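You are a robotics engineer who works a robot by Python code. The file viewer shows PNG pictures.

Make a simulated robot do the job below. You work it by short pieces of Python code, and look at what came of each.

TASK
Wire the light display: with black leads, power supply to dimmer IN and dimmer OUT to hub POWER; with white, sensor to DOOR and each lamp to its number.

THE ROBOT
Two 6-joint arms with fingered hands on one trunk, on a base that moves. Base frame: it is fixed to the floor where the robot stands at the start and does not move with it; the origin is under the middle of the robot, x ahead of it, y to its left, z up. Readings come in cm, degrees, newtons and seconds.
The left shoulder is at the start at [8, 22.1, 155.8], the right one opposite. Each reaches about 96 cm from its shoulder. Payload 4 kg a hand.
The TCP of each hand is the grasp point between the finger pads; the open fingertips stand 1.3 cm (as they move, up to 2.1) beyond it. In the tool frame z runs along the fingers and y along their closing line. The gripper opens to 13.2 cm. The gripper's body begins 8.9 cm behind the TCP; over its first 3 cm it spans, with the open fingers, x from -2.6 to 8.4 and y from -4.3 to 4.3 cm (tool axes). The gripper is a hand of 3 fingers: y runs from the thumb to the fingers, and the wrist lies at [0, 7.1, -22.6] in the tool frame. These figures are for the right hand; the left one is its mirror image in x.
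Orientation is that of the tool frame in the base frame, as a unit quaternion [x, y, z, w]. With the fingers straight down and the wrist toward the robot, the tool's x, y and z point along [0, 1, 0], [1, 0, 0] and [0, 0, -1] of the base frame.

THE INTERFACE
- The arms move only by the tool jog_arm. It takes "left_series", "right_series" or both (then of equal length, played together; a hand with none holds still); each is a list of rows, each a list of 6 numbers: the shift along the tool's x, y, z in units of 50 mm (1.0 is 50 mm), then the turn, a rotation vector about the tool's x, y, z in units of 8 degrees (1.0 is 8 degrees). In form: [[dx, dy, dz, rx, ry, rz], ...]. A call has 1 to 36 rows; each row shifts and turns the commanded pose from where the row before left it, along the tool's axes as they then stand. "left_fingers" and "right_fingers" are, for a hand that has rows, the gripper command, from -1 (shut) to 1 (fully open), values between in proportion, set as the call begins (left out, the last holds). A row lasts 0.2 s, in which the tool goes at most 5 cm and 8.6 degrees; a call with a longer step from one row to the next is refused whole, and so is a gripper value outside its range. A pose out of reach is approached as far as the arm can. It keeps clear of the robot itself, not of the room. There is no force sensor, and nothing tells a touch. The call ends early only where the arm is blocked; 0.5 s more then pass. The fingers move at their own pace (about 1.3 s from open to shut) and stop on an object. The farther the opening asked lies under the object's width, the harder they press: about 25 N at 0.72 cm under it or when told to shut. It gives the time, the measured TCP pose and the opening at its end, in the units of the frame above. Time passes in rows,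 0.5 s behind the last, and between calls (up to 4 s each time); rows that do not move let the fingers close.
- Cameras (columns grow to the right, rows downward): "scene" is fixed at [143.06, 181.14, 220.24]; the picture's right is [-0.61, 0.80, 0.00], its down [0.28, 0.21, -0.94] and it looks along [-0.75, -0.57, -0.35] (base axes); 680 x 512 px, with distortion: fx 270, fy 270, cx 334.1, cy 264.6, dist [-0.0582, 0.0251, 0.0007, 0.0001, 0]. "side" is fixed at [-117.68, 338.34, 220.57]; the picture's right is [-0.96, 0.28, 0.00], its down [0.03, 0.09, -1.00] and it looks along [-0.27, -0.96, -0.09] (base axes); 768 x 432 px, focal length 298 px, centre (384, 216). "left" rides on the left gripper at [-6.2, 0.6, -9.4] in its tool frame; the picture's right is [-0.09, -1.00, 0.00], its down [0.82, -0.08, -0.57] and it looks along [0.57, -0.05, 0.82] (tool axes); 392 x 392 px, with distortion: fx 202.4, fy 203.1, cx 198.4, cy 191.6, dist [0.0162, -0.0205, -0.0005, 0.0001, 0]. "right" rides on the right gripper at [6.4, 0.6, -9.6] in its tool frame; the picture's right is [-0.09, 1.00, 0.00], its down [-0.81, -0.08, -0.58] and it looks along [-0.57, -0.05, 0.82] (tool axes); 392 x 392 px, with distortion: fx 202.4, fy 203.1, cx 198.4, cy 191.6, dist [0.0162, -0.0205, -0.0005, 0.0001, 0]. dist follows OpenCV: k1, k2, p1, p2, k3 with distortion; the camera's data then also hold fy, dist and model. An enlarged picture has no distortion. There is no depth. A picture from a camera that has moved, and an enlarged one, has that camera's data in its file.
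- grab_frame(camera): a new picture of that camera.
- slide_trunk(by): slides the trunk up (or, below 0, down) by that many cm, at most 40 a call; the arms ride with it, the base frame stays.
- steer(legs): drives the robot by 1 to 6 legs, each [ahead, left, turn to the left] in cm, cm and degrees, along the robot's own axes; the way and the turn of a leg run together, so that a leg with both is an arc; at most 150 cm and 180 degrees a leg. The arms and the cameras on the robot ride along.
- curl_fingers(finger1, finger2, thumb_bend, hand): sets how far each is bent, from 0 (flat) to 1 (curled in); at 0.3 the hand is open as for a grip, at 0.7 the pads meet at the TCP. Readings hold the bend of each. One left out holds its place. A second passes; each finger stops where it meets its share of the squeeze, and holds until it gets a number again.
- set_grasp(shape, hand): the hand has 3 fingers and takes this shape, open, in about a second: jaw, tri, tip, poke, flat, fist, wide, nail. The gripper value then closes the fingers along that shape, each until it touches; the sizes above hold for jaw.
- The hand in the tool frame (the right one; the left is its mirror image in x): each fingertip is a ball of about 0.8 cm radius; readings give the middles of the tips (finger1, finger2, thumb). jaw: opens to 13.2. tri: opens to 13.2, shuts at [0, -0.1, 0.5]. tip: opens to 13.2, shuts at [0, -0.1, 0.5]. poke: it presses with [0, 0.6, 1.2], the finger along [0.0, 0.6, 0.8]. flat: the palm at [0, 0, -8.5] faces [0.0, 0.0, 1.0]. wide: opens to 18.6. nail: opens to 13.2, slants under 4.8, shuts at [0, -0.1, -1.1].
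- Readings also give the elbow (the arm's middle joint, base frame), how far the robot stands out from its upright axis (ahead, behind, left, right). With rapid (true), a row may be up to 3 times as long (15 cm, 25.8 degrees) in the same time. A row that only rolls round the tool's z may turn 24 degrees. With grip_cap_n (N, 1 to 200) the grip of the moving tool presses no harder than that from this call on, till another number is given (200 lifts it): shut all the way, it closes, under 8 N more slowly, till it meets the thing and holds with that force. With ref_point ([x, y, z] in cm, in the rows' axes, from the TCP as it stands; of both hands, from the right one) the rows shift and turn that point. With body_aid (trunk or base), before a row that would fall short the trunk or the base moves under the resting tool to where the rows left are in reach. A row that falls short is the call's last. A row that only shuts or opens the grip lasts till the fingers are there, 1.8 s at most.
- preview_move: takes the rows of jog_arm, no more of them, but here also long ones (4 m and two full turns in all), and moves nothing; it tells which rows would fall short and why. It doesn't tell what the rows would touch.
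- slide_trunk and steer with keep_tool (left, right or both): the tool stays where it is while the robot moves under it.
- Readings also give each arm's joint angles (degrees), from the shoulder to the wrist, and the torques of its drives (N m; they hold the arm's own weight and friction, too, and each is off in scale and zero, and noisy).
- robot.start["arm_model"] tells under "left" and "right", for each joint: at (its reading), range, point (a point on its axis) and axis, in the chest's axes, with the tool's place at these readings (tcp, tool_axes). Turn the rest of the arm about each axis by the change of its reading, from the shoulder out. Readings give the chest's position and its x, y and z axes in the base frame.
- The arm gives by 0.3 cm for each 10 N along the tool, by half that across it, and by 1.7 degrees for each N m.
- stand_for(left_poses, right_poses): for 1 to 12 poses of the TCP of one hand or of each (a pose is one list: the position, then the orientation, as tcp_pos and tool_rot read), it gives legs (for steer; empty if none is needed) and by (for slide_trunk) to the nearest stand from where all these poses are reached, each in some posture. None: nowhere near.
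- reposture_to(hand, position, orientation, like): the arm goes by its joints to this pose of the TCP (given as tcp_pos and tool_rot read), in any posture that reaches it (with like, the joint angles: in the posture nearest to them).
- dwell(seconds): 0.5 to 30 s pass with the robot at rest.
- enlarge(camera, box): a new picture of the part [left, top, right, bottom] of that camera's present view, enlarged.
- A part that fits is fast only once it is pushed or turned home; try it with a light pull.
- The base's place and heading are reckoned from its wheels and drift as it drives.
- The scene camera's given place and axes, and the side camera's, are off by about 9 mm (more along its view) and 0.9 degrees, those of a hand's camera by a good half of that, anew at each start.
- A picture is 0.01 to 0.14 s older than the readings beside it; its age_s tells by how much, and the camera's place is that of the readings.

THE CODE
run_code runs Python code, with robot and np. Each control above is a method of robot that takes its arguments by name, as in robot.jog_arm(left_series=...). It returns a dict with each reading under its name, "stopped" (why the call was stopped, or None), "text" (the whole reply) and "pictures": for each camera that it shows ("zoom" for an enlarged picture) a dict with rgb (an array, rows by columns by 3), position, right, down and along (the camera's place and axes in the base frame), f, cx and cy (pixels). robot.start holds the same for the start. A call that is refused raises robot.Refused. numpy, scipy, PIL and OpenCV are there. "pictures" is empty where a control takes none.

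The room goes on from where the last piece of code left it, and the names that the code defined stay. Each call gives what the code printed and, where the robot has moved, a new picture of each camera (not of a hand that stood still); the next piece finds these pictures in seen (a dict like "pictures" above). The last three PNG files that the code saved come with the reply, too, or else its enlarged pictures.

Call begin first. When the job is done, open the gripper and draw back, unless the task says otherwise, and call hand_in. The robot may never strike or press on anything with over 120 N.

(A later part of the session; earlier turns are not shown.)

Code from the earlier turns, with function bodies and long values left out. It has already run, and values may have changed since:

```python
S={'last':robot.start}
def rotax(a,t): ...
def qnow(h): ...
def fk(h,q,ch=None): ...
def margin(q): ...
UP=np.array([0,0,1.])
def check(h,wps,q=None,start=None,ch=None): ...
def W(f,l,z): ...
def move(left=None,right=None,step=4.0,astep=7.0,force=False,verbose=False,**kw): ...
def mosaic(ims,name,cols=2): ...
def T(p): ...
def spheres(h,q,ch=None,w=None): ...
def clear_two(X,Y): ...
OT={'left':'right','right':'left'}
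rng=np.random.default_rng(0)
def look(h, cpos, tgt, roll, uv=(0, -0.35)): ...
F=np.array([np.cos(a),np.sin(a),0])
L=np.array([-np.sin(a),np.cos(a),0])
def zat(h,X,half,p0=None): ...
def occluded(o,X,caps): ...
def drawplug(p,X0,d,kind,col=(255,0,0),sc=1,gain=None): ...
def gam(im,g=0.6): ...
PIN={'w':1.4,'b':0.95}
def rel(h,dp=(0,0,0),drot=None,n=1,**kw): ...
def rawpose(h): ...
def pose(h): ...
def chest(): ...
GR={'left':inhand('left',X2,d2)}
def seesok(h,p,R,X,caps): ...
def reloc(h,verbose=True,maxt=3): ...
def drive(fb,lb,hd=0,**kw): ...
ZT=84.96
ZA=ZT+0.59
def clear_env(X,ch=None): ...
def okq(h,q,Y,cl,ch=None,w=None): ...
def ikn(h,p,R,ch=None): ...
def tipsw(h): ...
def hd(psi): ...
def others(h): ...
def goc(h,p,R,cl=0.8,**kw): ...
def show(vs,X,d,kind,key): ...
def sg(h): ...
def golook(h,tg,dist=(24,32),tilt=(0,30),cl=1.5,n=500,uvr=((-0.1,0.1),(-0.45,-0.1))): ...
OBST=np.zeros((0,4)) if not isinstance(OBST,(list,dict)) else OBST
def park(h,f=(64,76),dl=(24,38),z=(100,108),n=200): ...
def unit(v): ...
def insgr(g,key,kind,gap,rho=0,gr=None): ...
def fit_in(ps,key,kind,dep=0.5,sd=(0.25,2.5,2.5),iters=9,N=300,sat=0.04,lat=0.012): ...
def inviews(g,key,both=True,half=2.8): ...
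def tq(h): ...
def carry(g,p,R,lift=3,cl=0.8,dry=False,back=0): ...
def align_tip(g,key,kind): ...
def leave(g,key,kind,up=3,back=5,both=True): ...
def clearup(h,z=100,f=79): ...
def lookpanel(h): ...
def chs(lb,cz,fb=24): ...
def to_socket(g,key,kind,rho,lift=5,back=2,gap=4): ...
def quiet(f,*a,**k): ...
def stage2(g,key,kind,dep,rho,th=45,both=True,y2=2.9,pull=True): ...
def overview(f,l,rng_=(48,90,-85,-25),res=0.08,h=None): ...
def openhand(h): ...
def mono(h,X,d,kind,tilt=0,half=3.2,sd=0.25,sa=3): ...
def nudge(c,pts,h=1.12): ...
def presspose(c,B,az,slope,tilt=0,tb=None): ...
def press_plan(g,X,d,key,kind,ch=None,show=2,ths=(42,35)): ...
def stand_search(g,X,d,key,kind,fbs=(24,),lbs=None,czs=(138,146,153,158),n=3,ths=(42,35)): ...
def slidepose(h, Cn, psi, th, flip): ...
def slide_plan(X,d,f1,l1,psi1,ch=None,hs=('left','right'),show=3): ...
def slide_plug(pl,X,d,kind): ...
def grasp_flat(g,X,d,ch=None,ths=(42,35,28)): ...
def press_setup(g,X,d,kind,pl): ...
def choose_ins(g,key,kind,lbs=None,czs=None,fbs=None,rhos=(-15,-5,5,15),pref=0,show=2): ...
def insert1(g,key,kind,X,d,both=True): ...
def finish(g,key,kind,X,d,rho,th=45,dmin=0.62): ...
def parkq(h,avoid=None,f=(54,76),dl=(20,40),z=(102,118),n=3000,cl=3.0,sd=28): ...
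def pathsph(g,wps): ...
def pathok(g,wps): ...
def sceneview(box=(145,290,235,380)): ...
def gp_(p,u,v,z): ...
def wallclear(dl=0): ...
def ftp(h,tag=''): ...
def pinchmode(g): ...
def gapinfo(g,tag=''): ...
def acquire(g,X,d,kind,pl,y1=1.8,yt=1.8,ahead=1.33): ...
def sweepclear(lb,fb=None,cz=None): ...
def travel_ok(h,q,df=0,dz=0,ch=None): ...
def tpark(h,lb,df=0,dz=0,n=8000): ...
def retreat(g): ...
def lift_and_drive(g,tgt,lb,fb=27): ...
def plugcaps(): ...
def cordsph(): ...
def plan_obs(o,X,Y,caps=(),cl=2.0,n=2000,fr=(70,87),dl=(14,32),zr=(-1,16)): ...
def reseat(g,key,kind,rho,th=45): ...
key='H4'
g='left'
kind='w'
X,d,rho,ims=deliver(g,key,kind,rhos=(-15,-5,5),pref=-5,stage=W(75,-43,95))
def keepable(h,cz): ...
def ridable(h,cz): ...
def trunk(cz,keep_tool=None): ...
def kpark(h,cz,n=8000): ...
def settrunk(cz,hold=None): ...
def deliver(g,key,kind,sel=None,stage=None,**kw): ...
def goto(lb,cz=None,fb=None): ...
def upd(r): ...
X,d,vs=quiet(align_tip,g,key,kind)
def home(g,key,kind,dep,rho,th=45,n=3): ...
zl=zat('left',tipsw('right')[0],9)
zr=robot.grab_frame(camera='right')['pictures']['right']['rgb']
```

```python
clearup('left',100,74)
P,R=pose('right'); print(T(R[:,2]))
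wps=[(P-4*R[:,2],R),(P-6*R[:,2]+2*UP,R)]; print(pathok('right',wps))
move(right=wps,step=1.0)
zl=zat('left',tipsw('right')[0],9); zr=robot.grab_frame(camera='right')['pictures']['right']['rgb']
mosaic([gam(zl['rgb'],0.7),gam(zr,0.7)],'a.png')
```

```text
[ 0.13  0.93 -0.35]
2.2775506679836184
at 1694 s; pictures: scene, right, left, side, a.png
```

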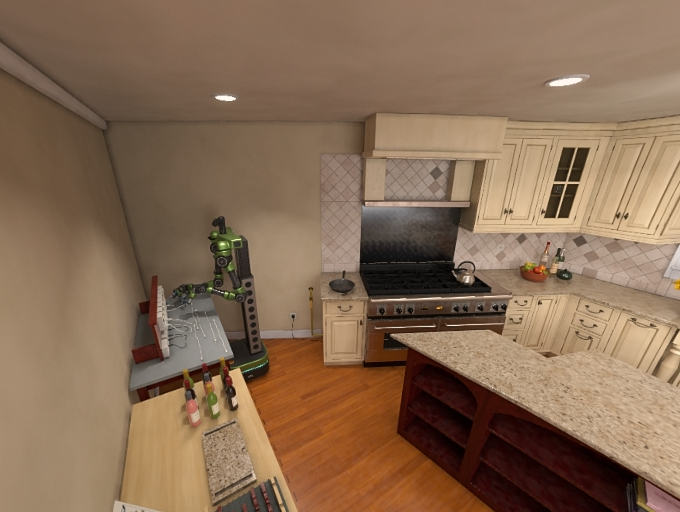

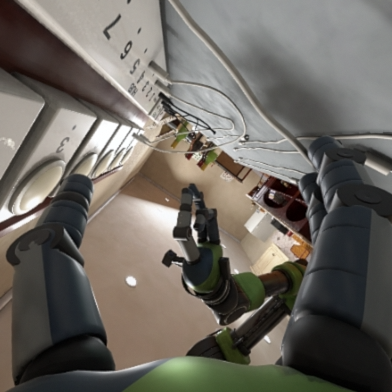

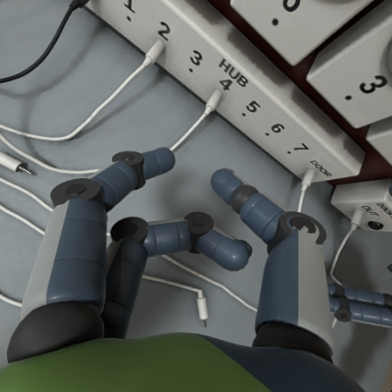

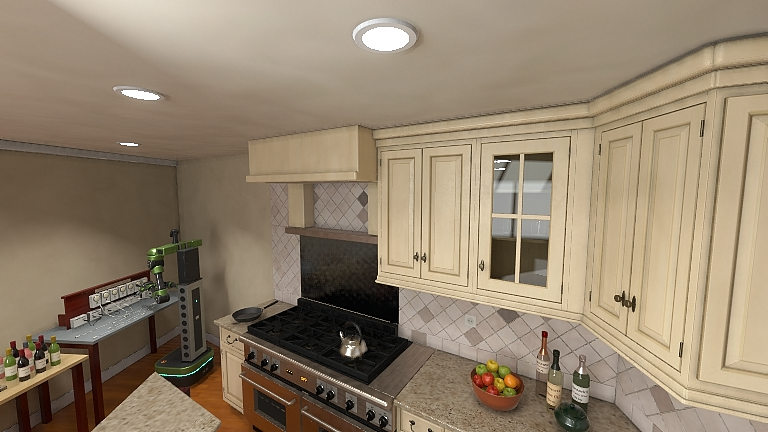

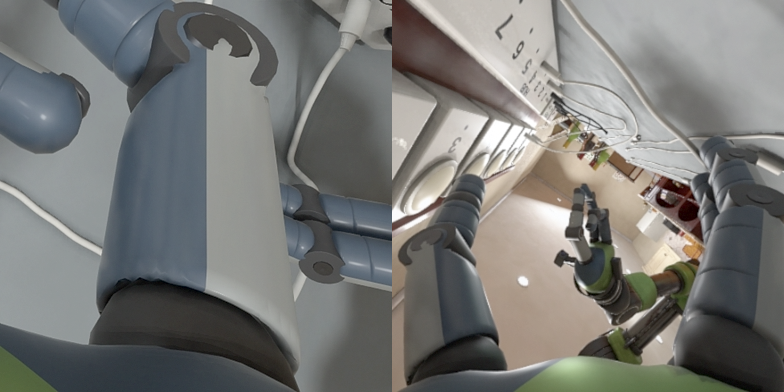

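```python
P,R=pose('right'); print(T(tipsw('right')))
wps=[(P-2.5*F-1.0*UP,R),(P-6*F-1.0*UP,R)]; print(pathok('right',wps))
move(right=wps,step=0.8)
zl=robot.grab_frame(camera='left')['pictures']['left']['rgb']; zr=robot.grab_frame(camera='right')['pictures']['right']['rgb']
mosaic([gam(zl,0.7),gam(zr,0.7)],'a.png')
```

```text
[[ 72.65 -50.39  92.55]
 [ 74.19 -51.25  90.9 ]
 [ 84.2  -48.72 101.55]]
3.998273799431743
at 1697 s; pictures: scene, right, side, a.png
```

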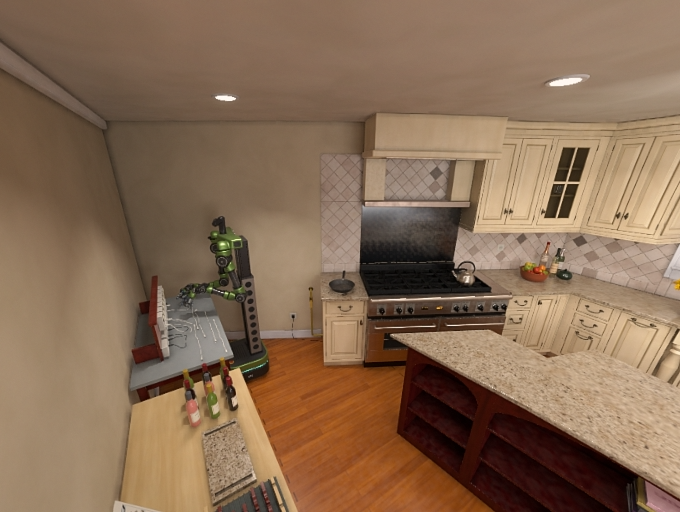

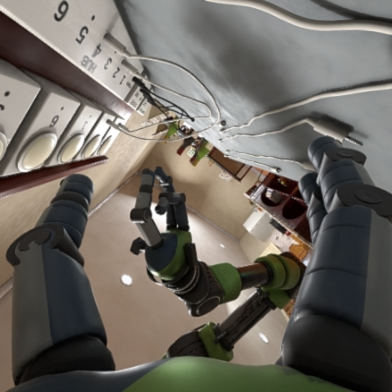

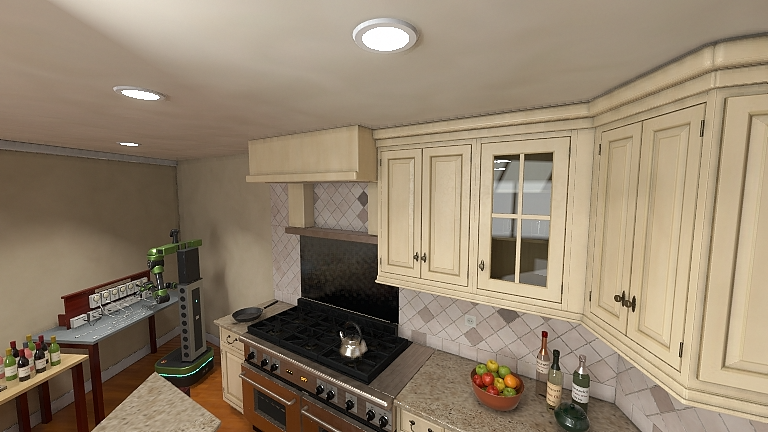

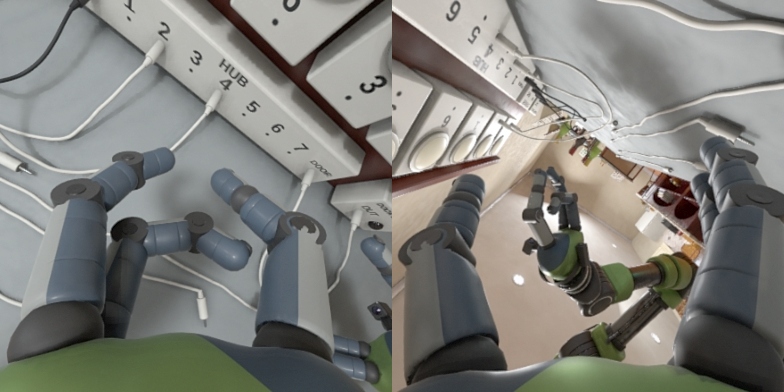

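```python
def plan_obs(o,X,Y,caps=(),cl=2.0,n=3000,fr=(70,87),dl=(14,32),zr=(-1,16),zmin=91.5):
    t=T(X); sg=1 if o=='left' else -1; out=[]; q0=qnow(o); caps=list(caps)+plugcaps(); OB=np.vstack([np.array(OBST),cordsph()])
    for k in range(n):
        cp=W(rng.uniform(*fr),t[1]+sg*rng.uniform(*dl),max(94,t[2]+rng.uniform(*zr)))
        if occluded(cp,np.array([X+1.0*F,X+0.3*F,X-0.5*F]),caps).any(): continue
        roll=rng.uniform(-180,180); uv=(rng.uniform(-0.3,0.3),rng.uniform(-0.6,0.2))
        p,R=look(o,cp,X,roll,uv); q=ikn(o,p,R)
        if q is None or margin(q)<5 or q[4]>-15 or not okq(o,q,Y,cl,None,13.2): continue
        Xs=spheres(o,q,None,13.2)
        if clear_two(Xs,OB)<1.0 or (Xs[:,2]-Xs[:,3]).min()<zmin: continue
        if not seesok(o,p,R,np.array([X,X+0.8*F,X-1.5*F]),[]): continue
        v=X-cp; D=np.linalg.norm(v); out.append((abs(v@F/D-0.25)*30+abs(v[2])/D*20+D*0.4+np.abs(q-q0).max()*0.05,p,R,q,T(cp)))
    return sorted(out,key=lambda x:x[0])
rel('right',8*UP,n=4); clearup('right',104,73); clearup('left',104,73); openhand('left'); goto(-40,156,27)
golook('right',W(82,-52,88),dist=(24,30),tilt=(15,40))
ims=[]
for k in ('HD','SE'):
    vs=inviews('right',k,both=False); Xk,dk,dp=fit_in(vs,k,'w',1.38,sd=(0.15,2,2)); ims.append(gam(drawplug(vs[0],Xk,dk,'w'),0.8))
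mosaic(ims,'a.png')
im1=overview(68,-18,(48,90,-50,20),0.08,h='left'); mosaic([im1],'b.png')
```

```text
HD depth 1.51 of 1.40  yaw -0.6 pitch 0.9  s 0.57
SE depth 1.52 of 1.40  yaw -0.1 pitch 0.9  s 0.63
at 1706 s; pictures: scene, right, left, side, a.png, b.png
```

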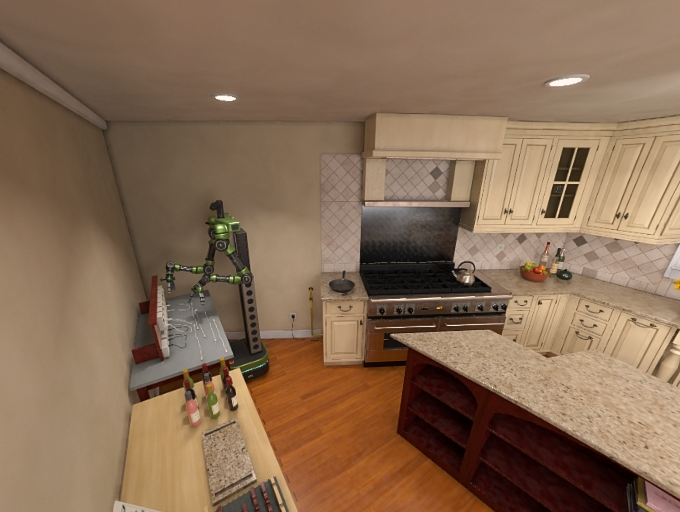

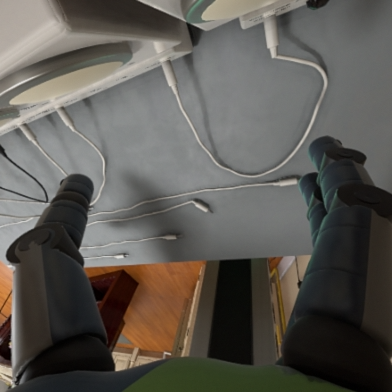

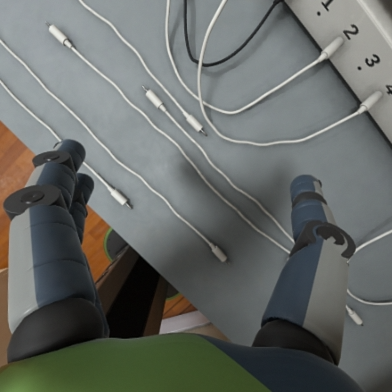

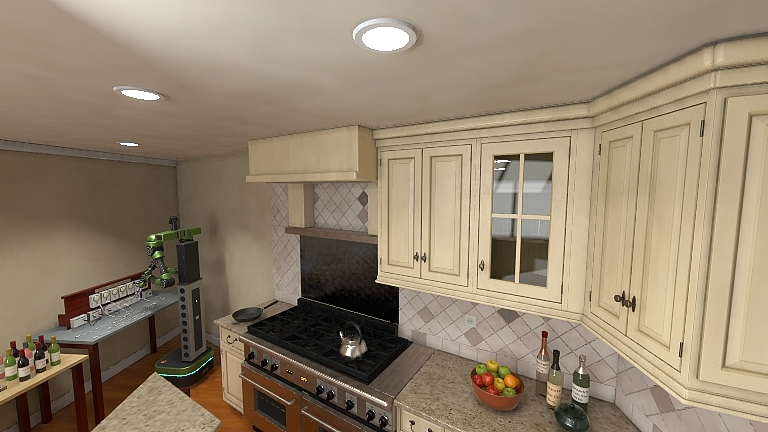

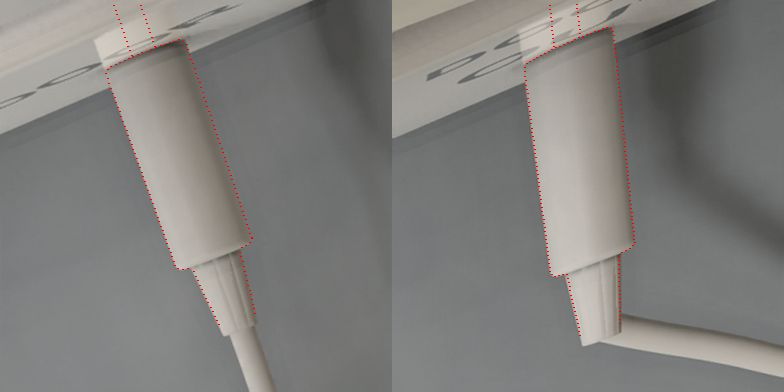

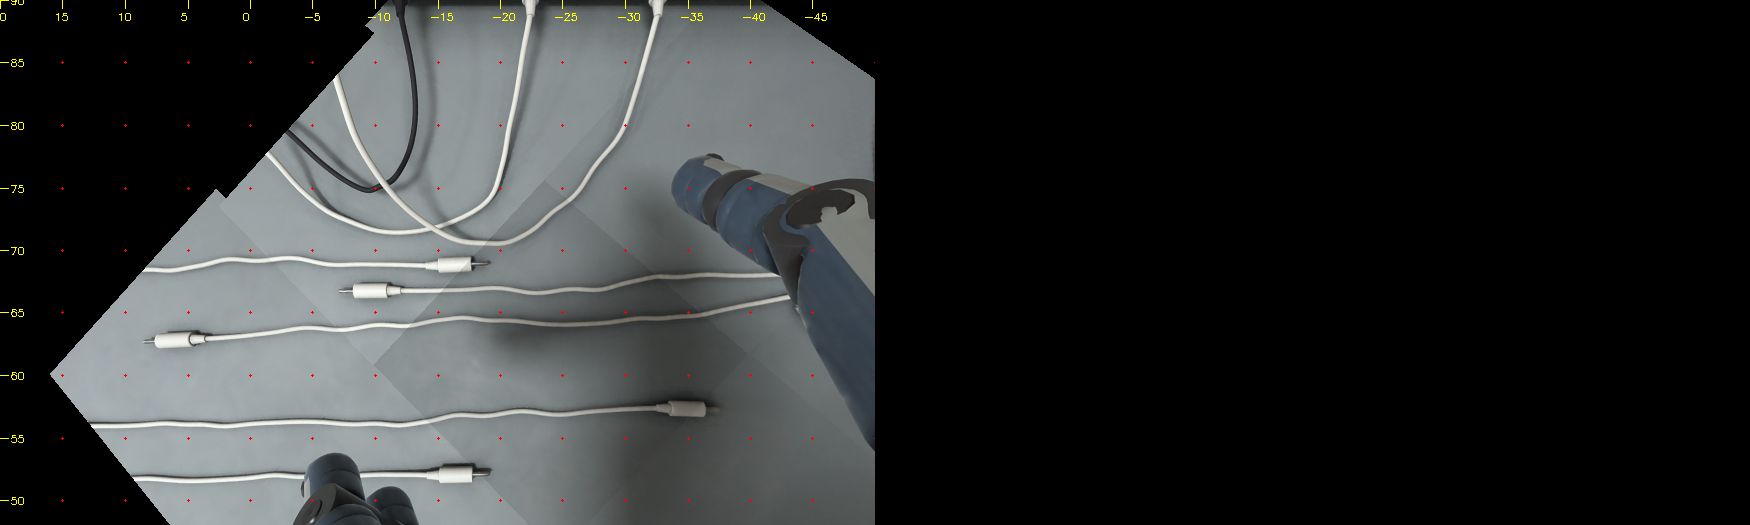

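```python
key='H5'; g='left'; c='right'; kind='w'
X0,d0,z,s=mono('left',W(68.85,-17.7,ZA),hd(-90),kind)
out=stand_search(g,X0,d0,key,kind,fbs=(27,),lbs=(-22,-16,-10),czs=(156,))
goto(out[0][2],out[0][3],out[0][1])
PL=press_plan(g,X0,d0,key,kind)
X,d,ims=acquire(g,X0,d0,kind,PL[0],y1=1.7,yt=1.7)
mosaic(ims,'a.png')
```

```text
left mono [ 68.95 -17.81  85.55] [-87.48   0.  ] 0.7
left grasp stands 3 with press 3
 12.6 (27, -16, 156) th 42 [-12.   5.  69.  47. -99.  34.] | az 48 sl 52 [  1.   1.  70.  51. -89.  17.] two 2.9 env 2.1 arm 11.8 cross 37
 12.6 (27, -10, 156) th 42 [-20.   8.  65.  50. -93.  38.] | az 33 sl 52 [ 12.  -6.  78.  52. -86.  20.] two 2.6 env 2.1 arm 12.3 cross 36
 12.1 (27, -22, 156) th 42 [  -3.    4.   71.   44. -105.   28.] | az 63 sl 52 [ -9.  11.  58.  49. -91.  12.] two 3.1 env 2.1 arm 11.0 cross 36
stand (array([ 26.92, -16.42, 155.96]), np.float64(-1.1894693261720999))
reloc poor right 0
left th 42 [-11.   5.  69.  47. -99.  33.] | press az 48 slope 52 [  0.   2.  70.  51. -89.  17.] two 2.9 env 2.1 arm 11.8 cross 37
left th 42 [-11.   5.  69.  47. -99.  33.] | press az 48 slope 40 [  5.   1.  64.  59. -87.   2.] two 2.9 env 1.4 arm 13.9 cross 39
left mono [ 68.77 -17.79  85.55] [-87.41   0.  ] 0.83
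right mono [ 68.81 -17.69  85.55] [-87.71   0.  ] 0.74
right mono [ 68.77 -17.69  85.55] [-87.84   0.  ] 0.69
press F [ 1.2 -0.2 -3.5] ball h 1.04
left mono [ 68.93 -17.76  85.51] [-91.45 -17.97] 0.82
tilt -13 s 0.46
left mono [ 69.41 -17.77  85.51] [-110.51  -17.71] 0.77
ball h [1.19 1.32]
gap 2.47
shut y1 1.34 yt -0.82 gap 2.47
lifted y1 1.34 yt -0.82 gap 2.47
again y1 1.11 yt -1.04 gap 2.47
held [-2.04 -0.76  1.85] [-0.6  -0.37  0.71] 0.67 [np.float64(0.67), np.float64(0.67), np.float64(0.67), np.float64(0.67), np.float64(0.67)] [-5.84 -2.87  3.04 -2.06  1.16 -0.31 -1.99 -1.31 -0.23]
s [5.84 2.06 1.99] r [4.18 1.2  1.33] out -0.27 theta 45 skew -2 gap 2.47
end y1 1.29 yt -0.89 gap 2.58
at 1742 s; pictures: scene, right, left, side, a.png
```

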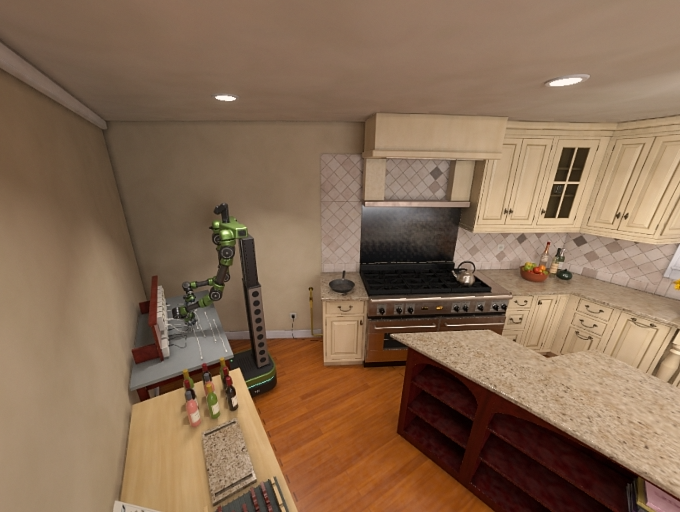

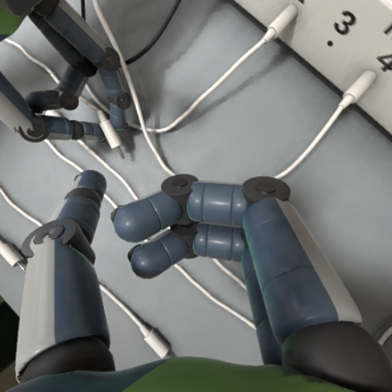

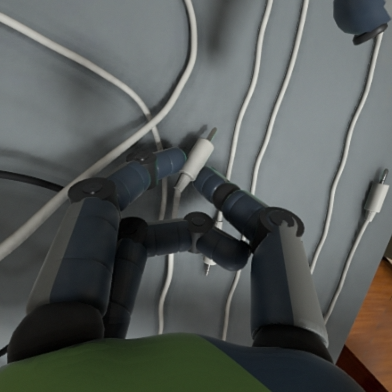

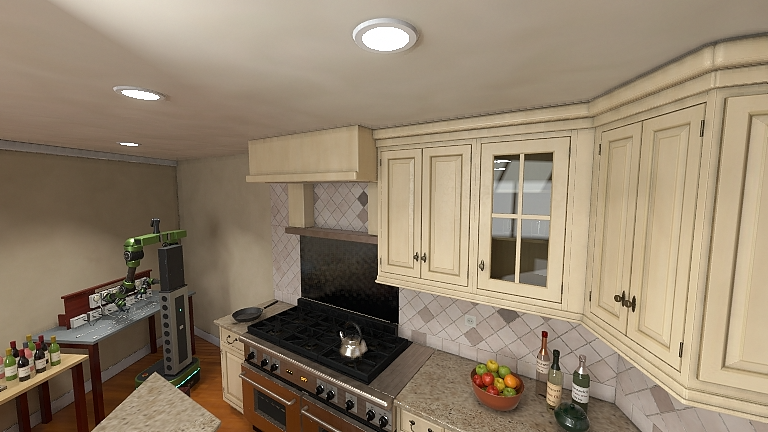

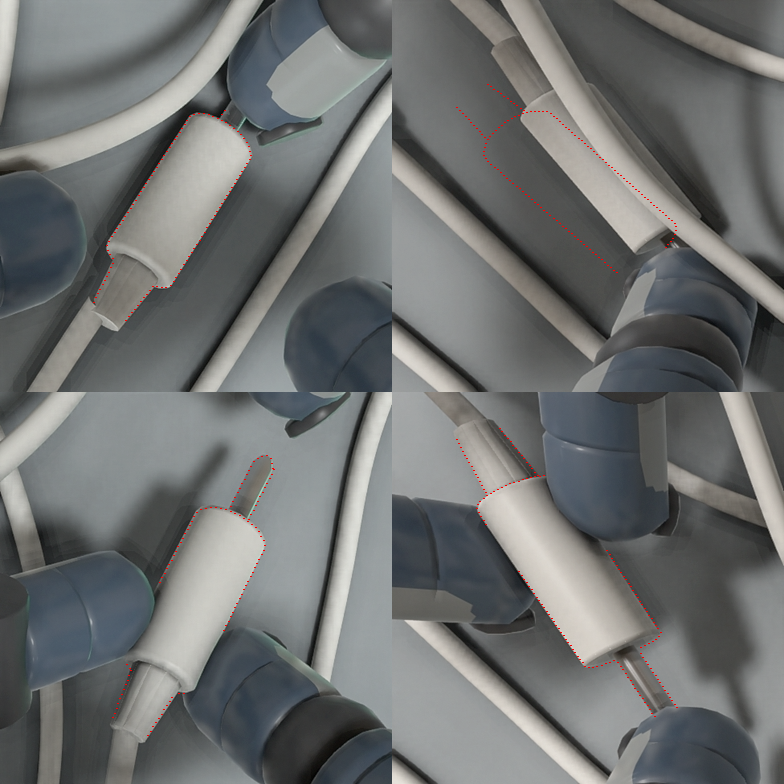

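```python
P,R=pose(g); print(T(P),T(pose(c)[0]))
move(**{g:[(P-3*F+1*UP,R),(P-4*F+4*UP,R)]},step=1.0)
v0=robot.grab_frame(camera=c)['pictures'][c]['rgb']
lift_and_drive(g,W(66.5,-26,95),-36)
mosaic([sceneview()],'a.png'); mosaic([v0],'b.png')
```

```text
[ 70.08 -15.19  87.89] [ 72.28 -27.13  95.45]
Traceback (most recent call last):
  File "code246", line 3, in <module>
    move(**{g:[(P-3*F+1*UP,R),(P-4*F+4*UP,R)]},step=1.0)
    ~~~~^^^^^^^^^^^^^^^^^^^^^^^^^^^^^^^^^^^^^^^^^^^^^^^^
  File "code7", line 9, in move
    if not force and (c['margin']<0.5 or c['err']>0.1 or c['jump']>45): raise RuntimeError(f'{h} path bad {c}')
                                                                        ^^^^^^^^^^^^^^^^^^^^^^^^^^^^^^^^^^^^^^^
RuntimeError: left path bad {'margin': -4.7, 'jump': np.float64(9.1), 'err': 0, 'q5': np.float64(115.2), 'q': array([ -14.4,    6.5,   76.6,   40.5, -119.7,   25. ])}
at 1742 s; pictures: none, as the robot has not moved
```

```python
def softR(g,p,R,opts=None):
    q0=qnow(g); best=None
    for yaw in (0,10,20,30,40):
        for pit in (0,-10,-20):
            d=R@GR[g][1]; ax=unit(np.cross(UP,d)); R1=rotax(UP,np.radians(sg(g)*yaw))@rotax(ax,np.radians(pit))@R; q=ikn(g,p,R1)
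            if q is None or q[4]>-15: continue
            sc=min(margin(q),18)-0.12*yaw-0.15*abs(pit)
            if best is None or sc>best[0]: best=(sc,R1,q)
    return best[1]
def lift_and_drive(g,tgt,lb,fb=27,first=True):
    c=OT[g]; clearup(c,103,71); openhand(c); P,R=pose(g); p1=P+3*UP; wps=([(p1,softR(g,p1,R))] if first else [])+[(tgt,softR(g,tgt,R))]
    if pathok(g,wps)<1: parkq(c,np.vstack(pathsph(g,wps)),f=(56,74),dl=(14,34),z=(104,120),n=8000)
    move(**{g:wps},step=1.5,astep=5); gapinfo(g)
    if not travel_ok(c,qnow(c)) or sweepclear(lb,fb)[c]<2.5: tpark(c,lb)
    sw=sweepclear(lb,fb); print(sw,travel_ok(g,qnow(g)))
    if min(sw.values())<2: raise RuntimeError('sweep')
    drive(fb,lb,0); gapinfo(g); print(reloc(c,verbose=False) or reloc(g,verbose=False))
P,R=pose(g); wps=[(p,softR(g,p,R)) for p in (P-3*F+1*UP,P-4*F+4*UP)]; print(pathok(g,wps),check(g,wps))
move(**{g:wps},step=1.0,astep=4)
v0=robot.grab_frame(camera=c)['pictures'][c]['rgb']
lift_and_drive(g,W(66.5,-26,95),-36,first=False)
mosaic([sceneview()],'a.png'); mosaic([v0],'b.png')
```

```text
2.0468889659092726 {'margin': 4.2, 'jump': np.float64(6.0), 'err': 0, 'q5': np.float64(92.4), 'q': array([-12.6,  -7.7,  92.3,  52.8, -92.4,  52.9])}
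 y1 1.29 yt -0.89 gap 2.58
{'left': 4.3, 'right': 4.3} False
stand (array([ 27.06, -35.76, 155.9 ]), np.float64(-1.3162139262508796))
 y1 1.29 yt -0.89 gap 2.58
True
at 1754 s; pictures: scene, right, left, side, a.png, b.png
```

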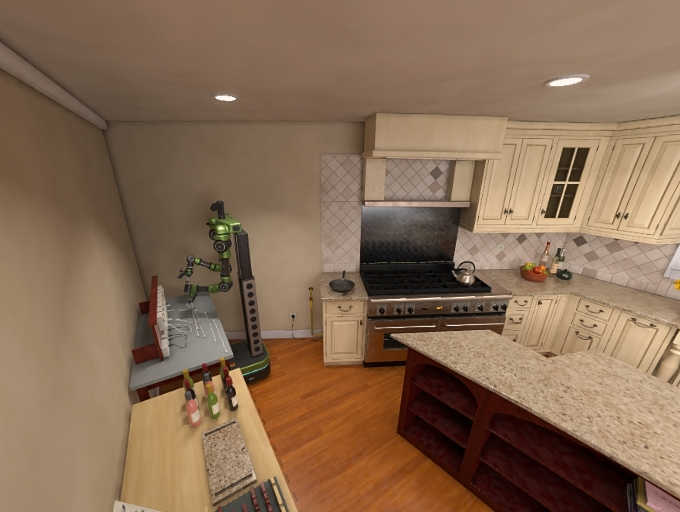

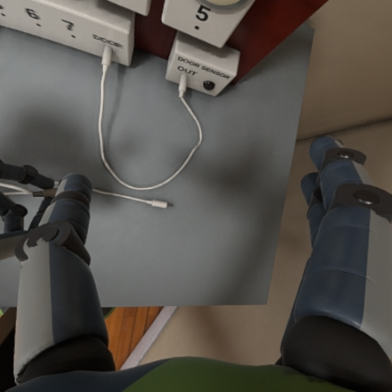

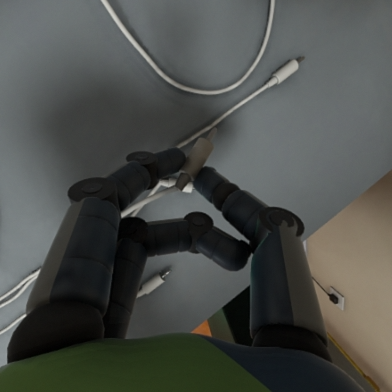

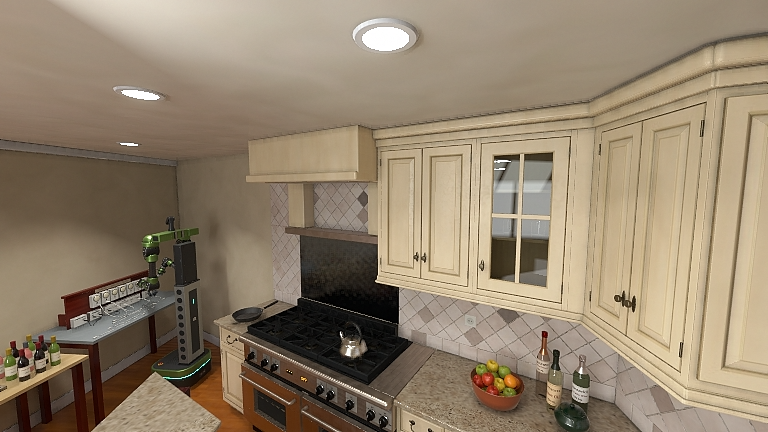

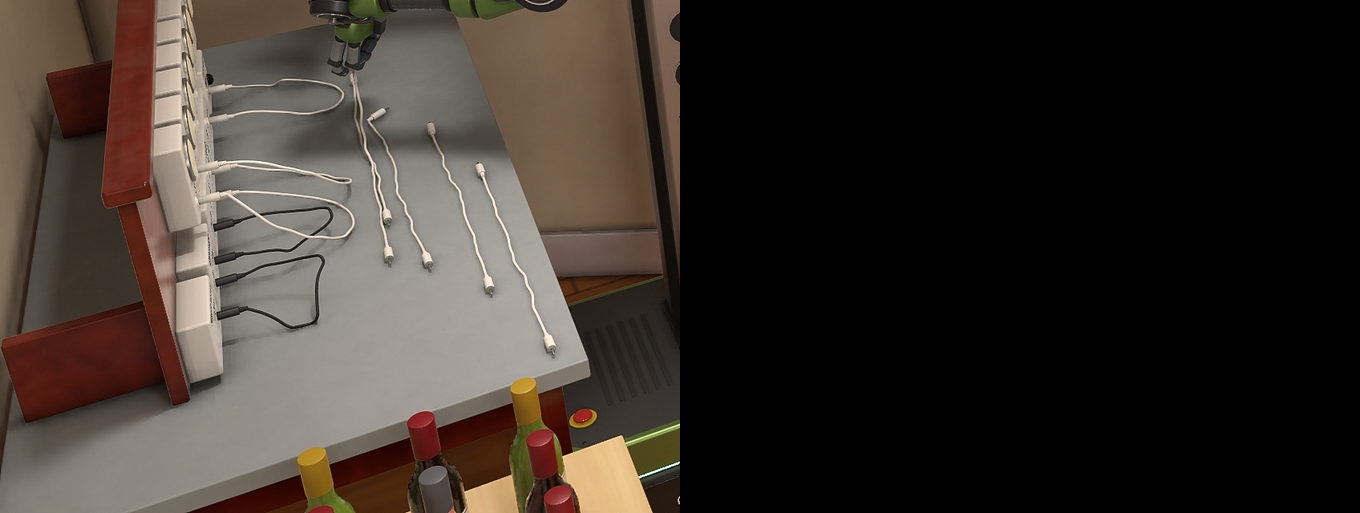

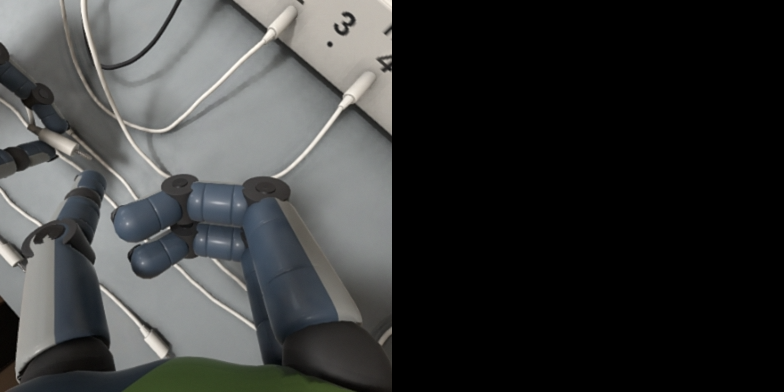

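```python
X,d,rho,ims=deliver(g,key,kind,rhos=(-30,-22,-15,-5),pref=-20,stage=W(72,-42,96)); gapinfo(g)
mosaic(ims,'a.png')
```

```text
ins fb 27 lb -36 cz 143 rho -22 [-34.   2.  91. -16. -35. 135.] plugs 1.1 env 3.6
ins fb 27 lb -36 cz 143 rho -30 [-36.   4.  89. -23. -40. 135.] plugs 1.2 env 3.3
obs 51 [array([ 80., -65., 103.]), array([ 78., -63., 102.])]
held [-1.92 -0.7   1.87] [-0.55 -0.44  0.72] 0.62 [np.float64(0.62), np.float64(0.62), np.float64(0.62)] [-5.55 -3.06  3.33 -2.06  1.12 -0.48 -2.01 -1.27 -0.  ]
s [5.55 2.06 2.01] r [4.52 1.22 1.27] out -0.25 theta 46 skew -1 gap 2.45
tip [-2.55 0.15 -0.21] ang [-3.6 -2.8] s 0.61 lm [4, 9] slip [ 0. 0. -0.01] t 1768.1 tip [-0.93 -0.05 -0.09] ang [ 0.1 -0.4] s 0.59 lm [4, 9] slip [-0.01 0. 0.01] t 1769.0 tip [-0.4 0.02 0.13] ang [-0.4 0.9] s 0.56 lm [5, 10] slip [-0.02 -0.02 0.01] t 1769.7 tip [-0.23 0.05 -0.07] ang [-0.4 0.9] s 0.55 lm [5, 10] slip [ 0. 0.01 -0.02] t 1770.3 tip [-0.23 0.02 0.09] ang [-0.4 0.9] s 0.56 lm [5, 9] slip [-0.01 -0.01 0.01] t 1770.9 tip [-0.23 0.02 0.05] ang [-0.4 0.9] s 0.55 lm [5, 9] slip [0.01 0. 0.01] t 1771.3
 y1 1.29 yt -0.91 gap 2.54
at 1771 s; pictures: scene, right, left, side, a.png
```

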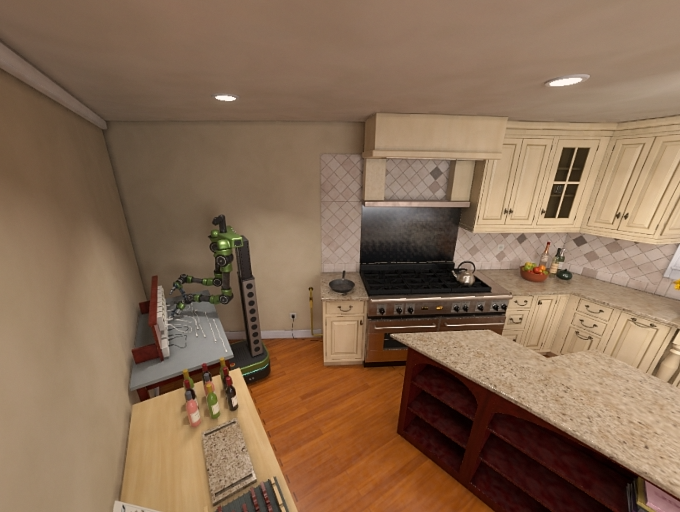

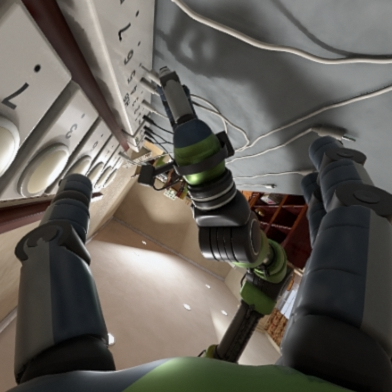

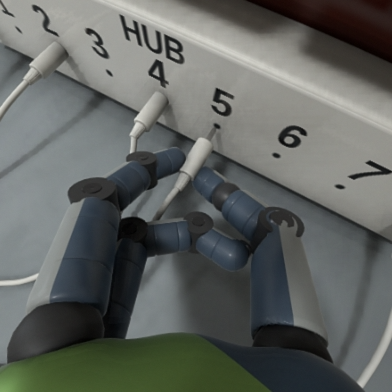

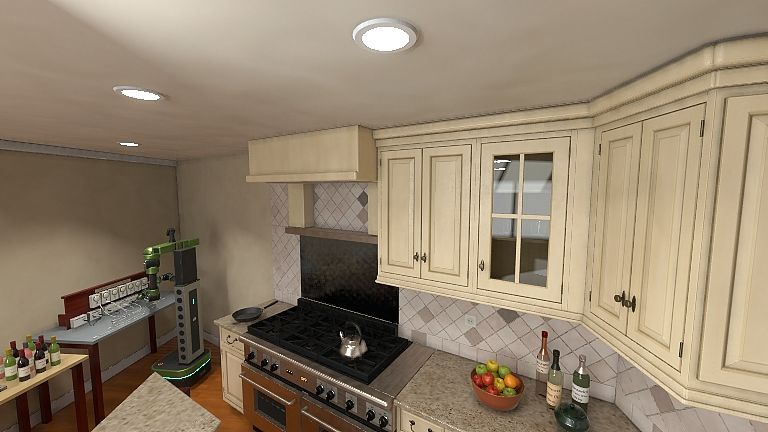

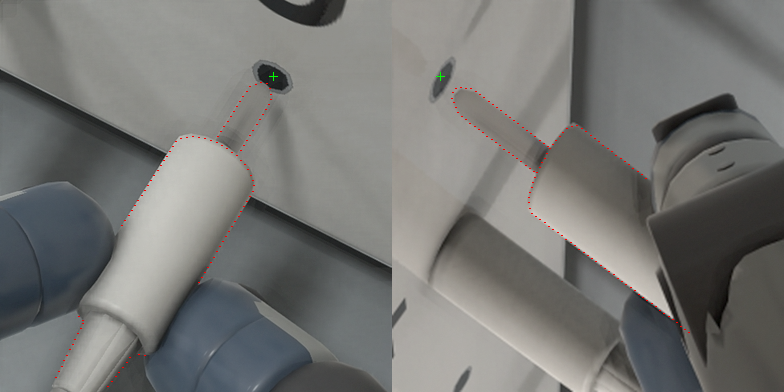

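```python
def finish(g,key,kind,X,d,rho,th=45,dmin=0.62):
    X,d,dep,vs=insert1(g,key,kind,X,d); ims=[drawplug(z,X,d,kind) for z in vs]
    if dep<dmin: print('NOT DEEP ENOUGH'); return ims
    return home(g,key,kind,dep,rho,th=th)
mosaic([gam(i,0.8) for i in quiet(finish,g,key,kind,X,d,rho)],'a.png')
```

```text
0.21(-1.3,1.8) F 0 s 2.04 0.40(-1.0,1.1) F 4 s 1.98 0.67(-2.6,-0.8) F 3 s 1.96 0.78(-1.8,-0.1) F 6 s 2.02 0.88(-1.1,-0.2) F 8 s 1.87 0.88(1.0,-0.5) 0.88(0.7,-0.2) 0.88(-1.1,0.0) F [ 0.2 -0.1 0.3] 0.89(-0.2,0.8) F [ 9. -0.6 -1.4] 1.22(2.0,0.7) F [10.8 -1.1 -0.8] 1.39(0.7,0.3) F [15.1 -0.7 -0.6] pull 1.39(0.8,-0.3) F [-2.3 -1.2 0.9] 1.39(-0.1,0.2) F [ 9.1 -1. -1.2] 1.39(-0.1,-0.2) F [ 3.8 -0.1 0.9] 1.38(0.1,-0.7) 1.40(-0.5,0.1) DONE ['H2', 'H4', 'H5', 'HD', 'HP', 'IN', 'L2', 'L4', 'OUT', 'PS', 'SE']
at 1788 s; pictures: scene, left, side, a.png
```

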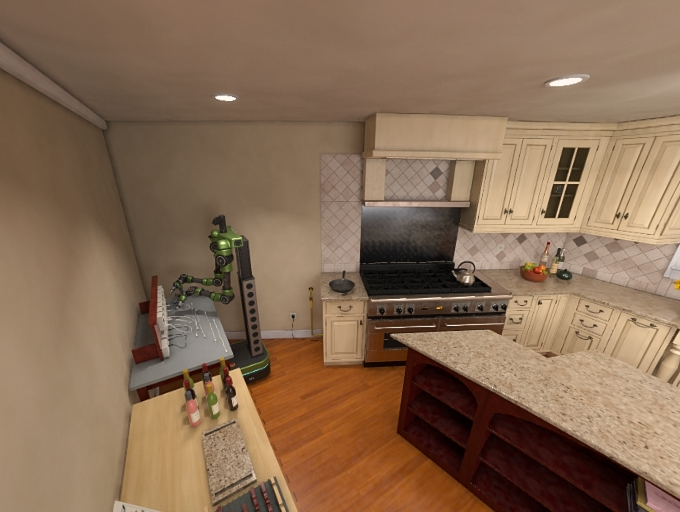

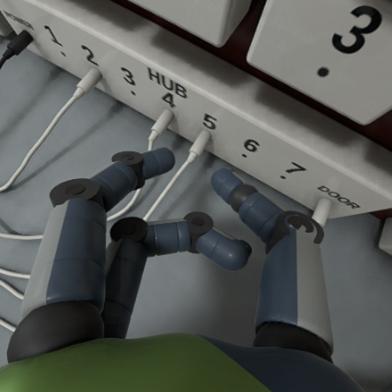

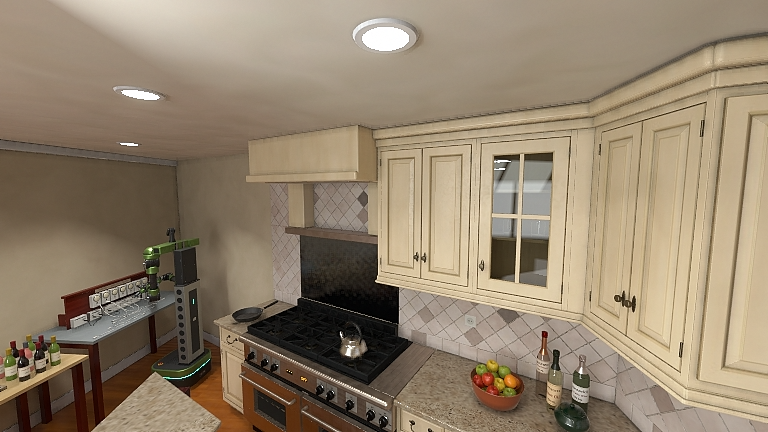

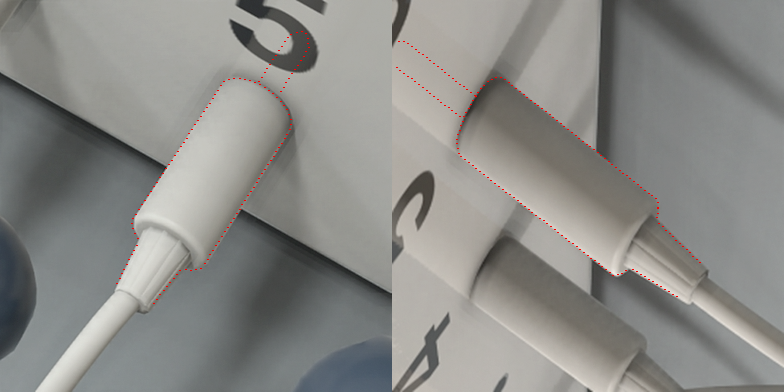

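```python
retreat(g); goto(-7,156,27)
im1=overview(68,0,(48,90,-35,35),0.08,h='left'); mosaic([im1],'a.png')
```

```text
stand (array([ 27.26,  -7.38, 155.72]), np.float64(-1.2470313143635885))
at 1797 s; pictures: scene, right, left, side, a.png
```

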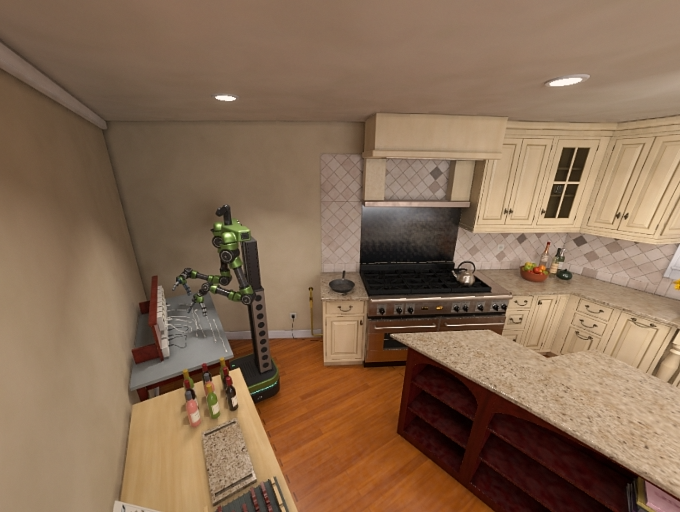

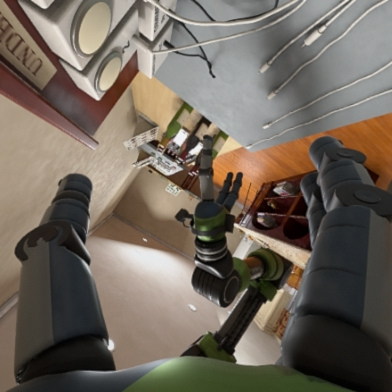

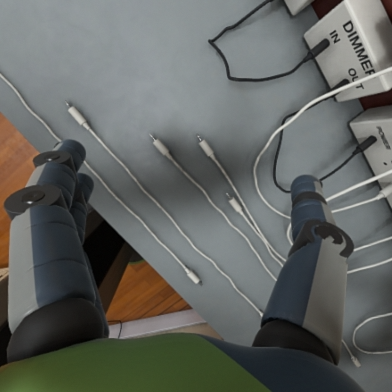

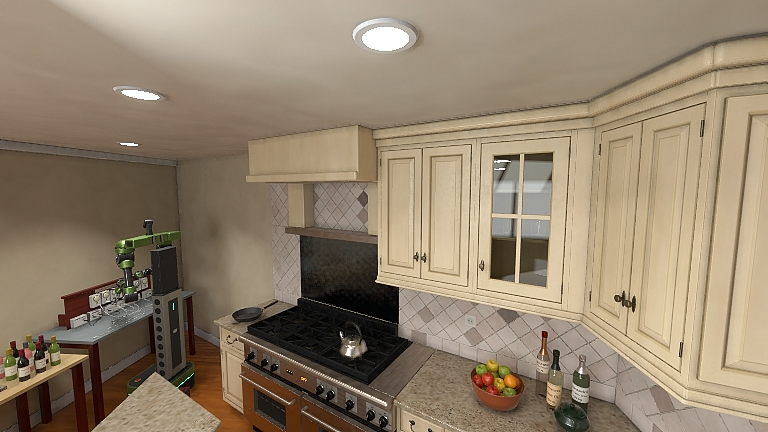

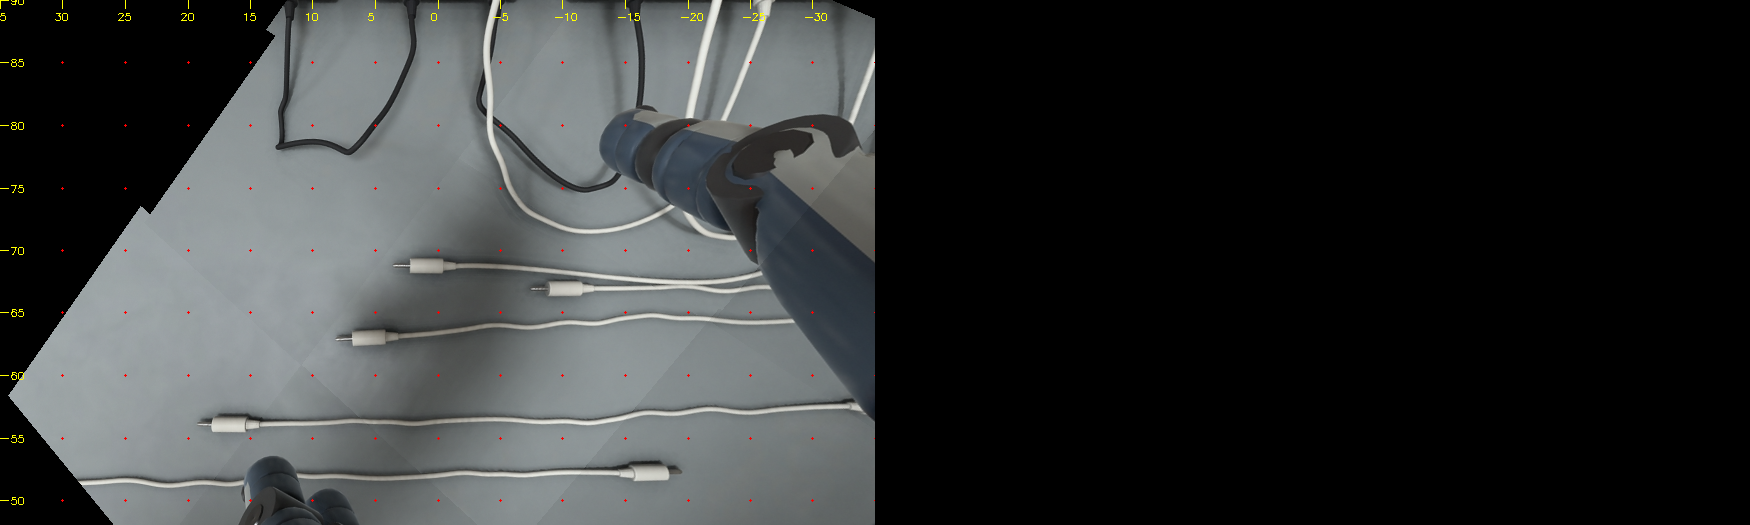

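```python
key='L5'; g='right'; c='left'; kind='w'
X0,d0,z,s=mono('left',W(68.8,2.2,ZA),hd(90),kind)
PL=press_plan(g,X0,d0,key,kind)
X,d,ims=acquire(g,X0,d0,kind,PL[0])
CI=choose_ins(g,key,kind,lbs=(-47,-42,-37),rhos=(-15,-5,5,15),czs=(144,150,156),show=5)
mosaic(ims,'a.png')
```

```text
left mono [68.68  2.26 85.55] [89.4  0. ] 0.69
right th 42 [-24.  11.  62.  50. -93.  38.] | press az 329 slope 52 [ 17.  -8.  81.  52. -88.  19.] two 2.6 env 2.1 arm 12.3 cross 36
right th 42 [-24.  11.  62.  50. -93.  38.] | press az 314 slope 52 [ 16.  -0.  72.  47. -97.  11.] two 2.9 env 2.1 arm 11.8 cross 37
right mono [68.69  2.29 85.55] [89.38  0.  ] 0.74
left mono [68.62  2.28 85.55] [89.57  0.  ] 0.73
left mono [68.65  2.22 85.55] [89.15  0.  ] 0.75
press F [-0.6  0.9 -2. ] ball h 1.10
right mono [68.61  2.21 85.51] [ 88.23 -17.99] 0.76
tilt -26 s 0.61
right mono [68.57  2.23 85.51] [ 87.93 -18.  ] 0.74
ball h [1.09 1.31]
gap 2.36
shut y1 1.13 yt -0.84 gap 2.36
lifted y1 1.13 yt -0.84 gap 2.36
again y1 1.27 yt -0.83 gap 2.47
held [ 1.74 -0.91  1.69] [ 0.46 -0.55  0.69] 0.65 [np.float64(0.65), np.float64(0.65), np.float64(0.65), np.float64(0.65), np.float64(0.65)] [-4.87  3.05  3.74 -2.09 -0.96 -0.77 -1.89  1.25  0.31]
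s [4.87 2.09 1.89] r [4.83 1.23 1.29] out -0.27 theta 46 skew -5 gap 2.47
end y1 1.05 yt -0.83 gap 2.23
ins fb 27 lb -37 cz 156 rho 5 [  2.  -8.  96.  57. -28.  80.] plugs 8.6 env 4.7
ins fb 27 lb -37 cz 156 rho 15 [  5.  -8.  95.  70. -32.  77.] plugs 8.3 env 4.7
ins fb 27 lb -37 cz 150 rho -5 [ -2.  -9. 107.  31. -33.  99.] plugs 8.8 env 4.7
ins fb 27 lb -37 cz 150 rho 5 [  2.  -9. 107.  44. -35.  95.] plugs 8.6 env 4.6
ins fb 27 lb -37 cz 150 rho -15 [ -6.  -9. 106.  17. -32. 103.] plugs 9.0 env 4.7
at 1826 s; pictures: scene, right, left, side, a.png
```

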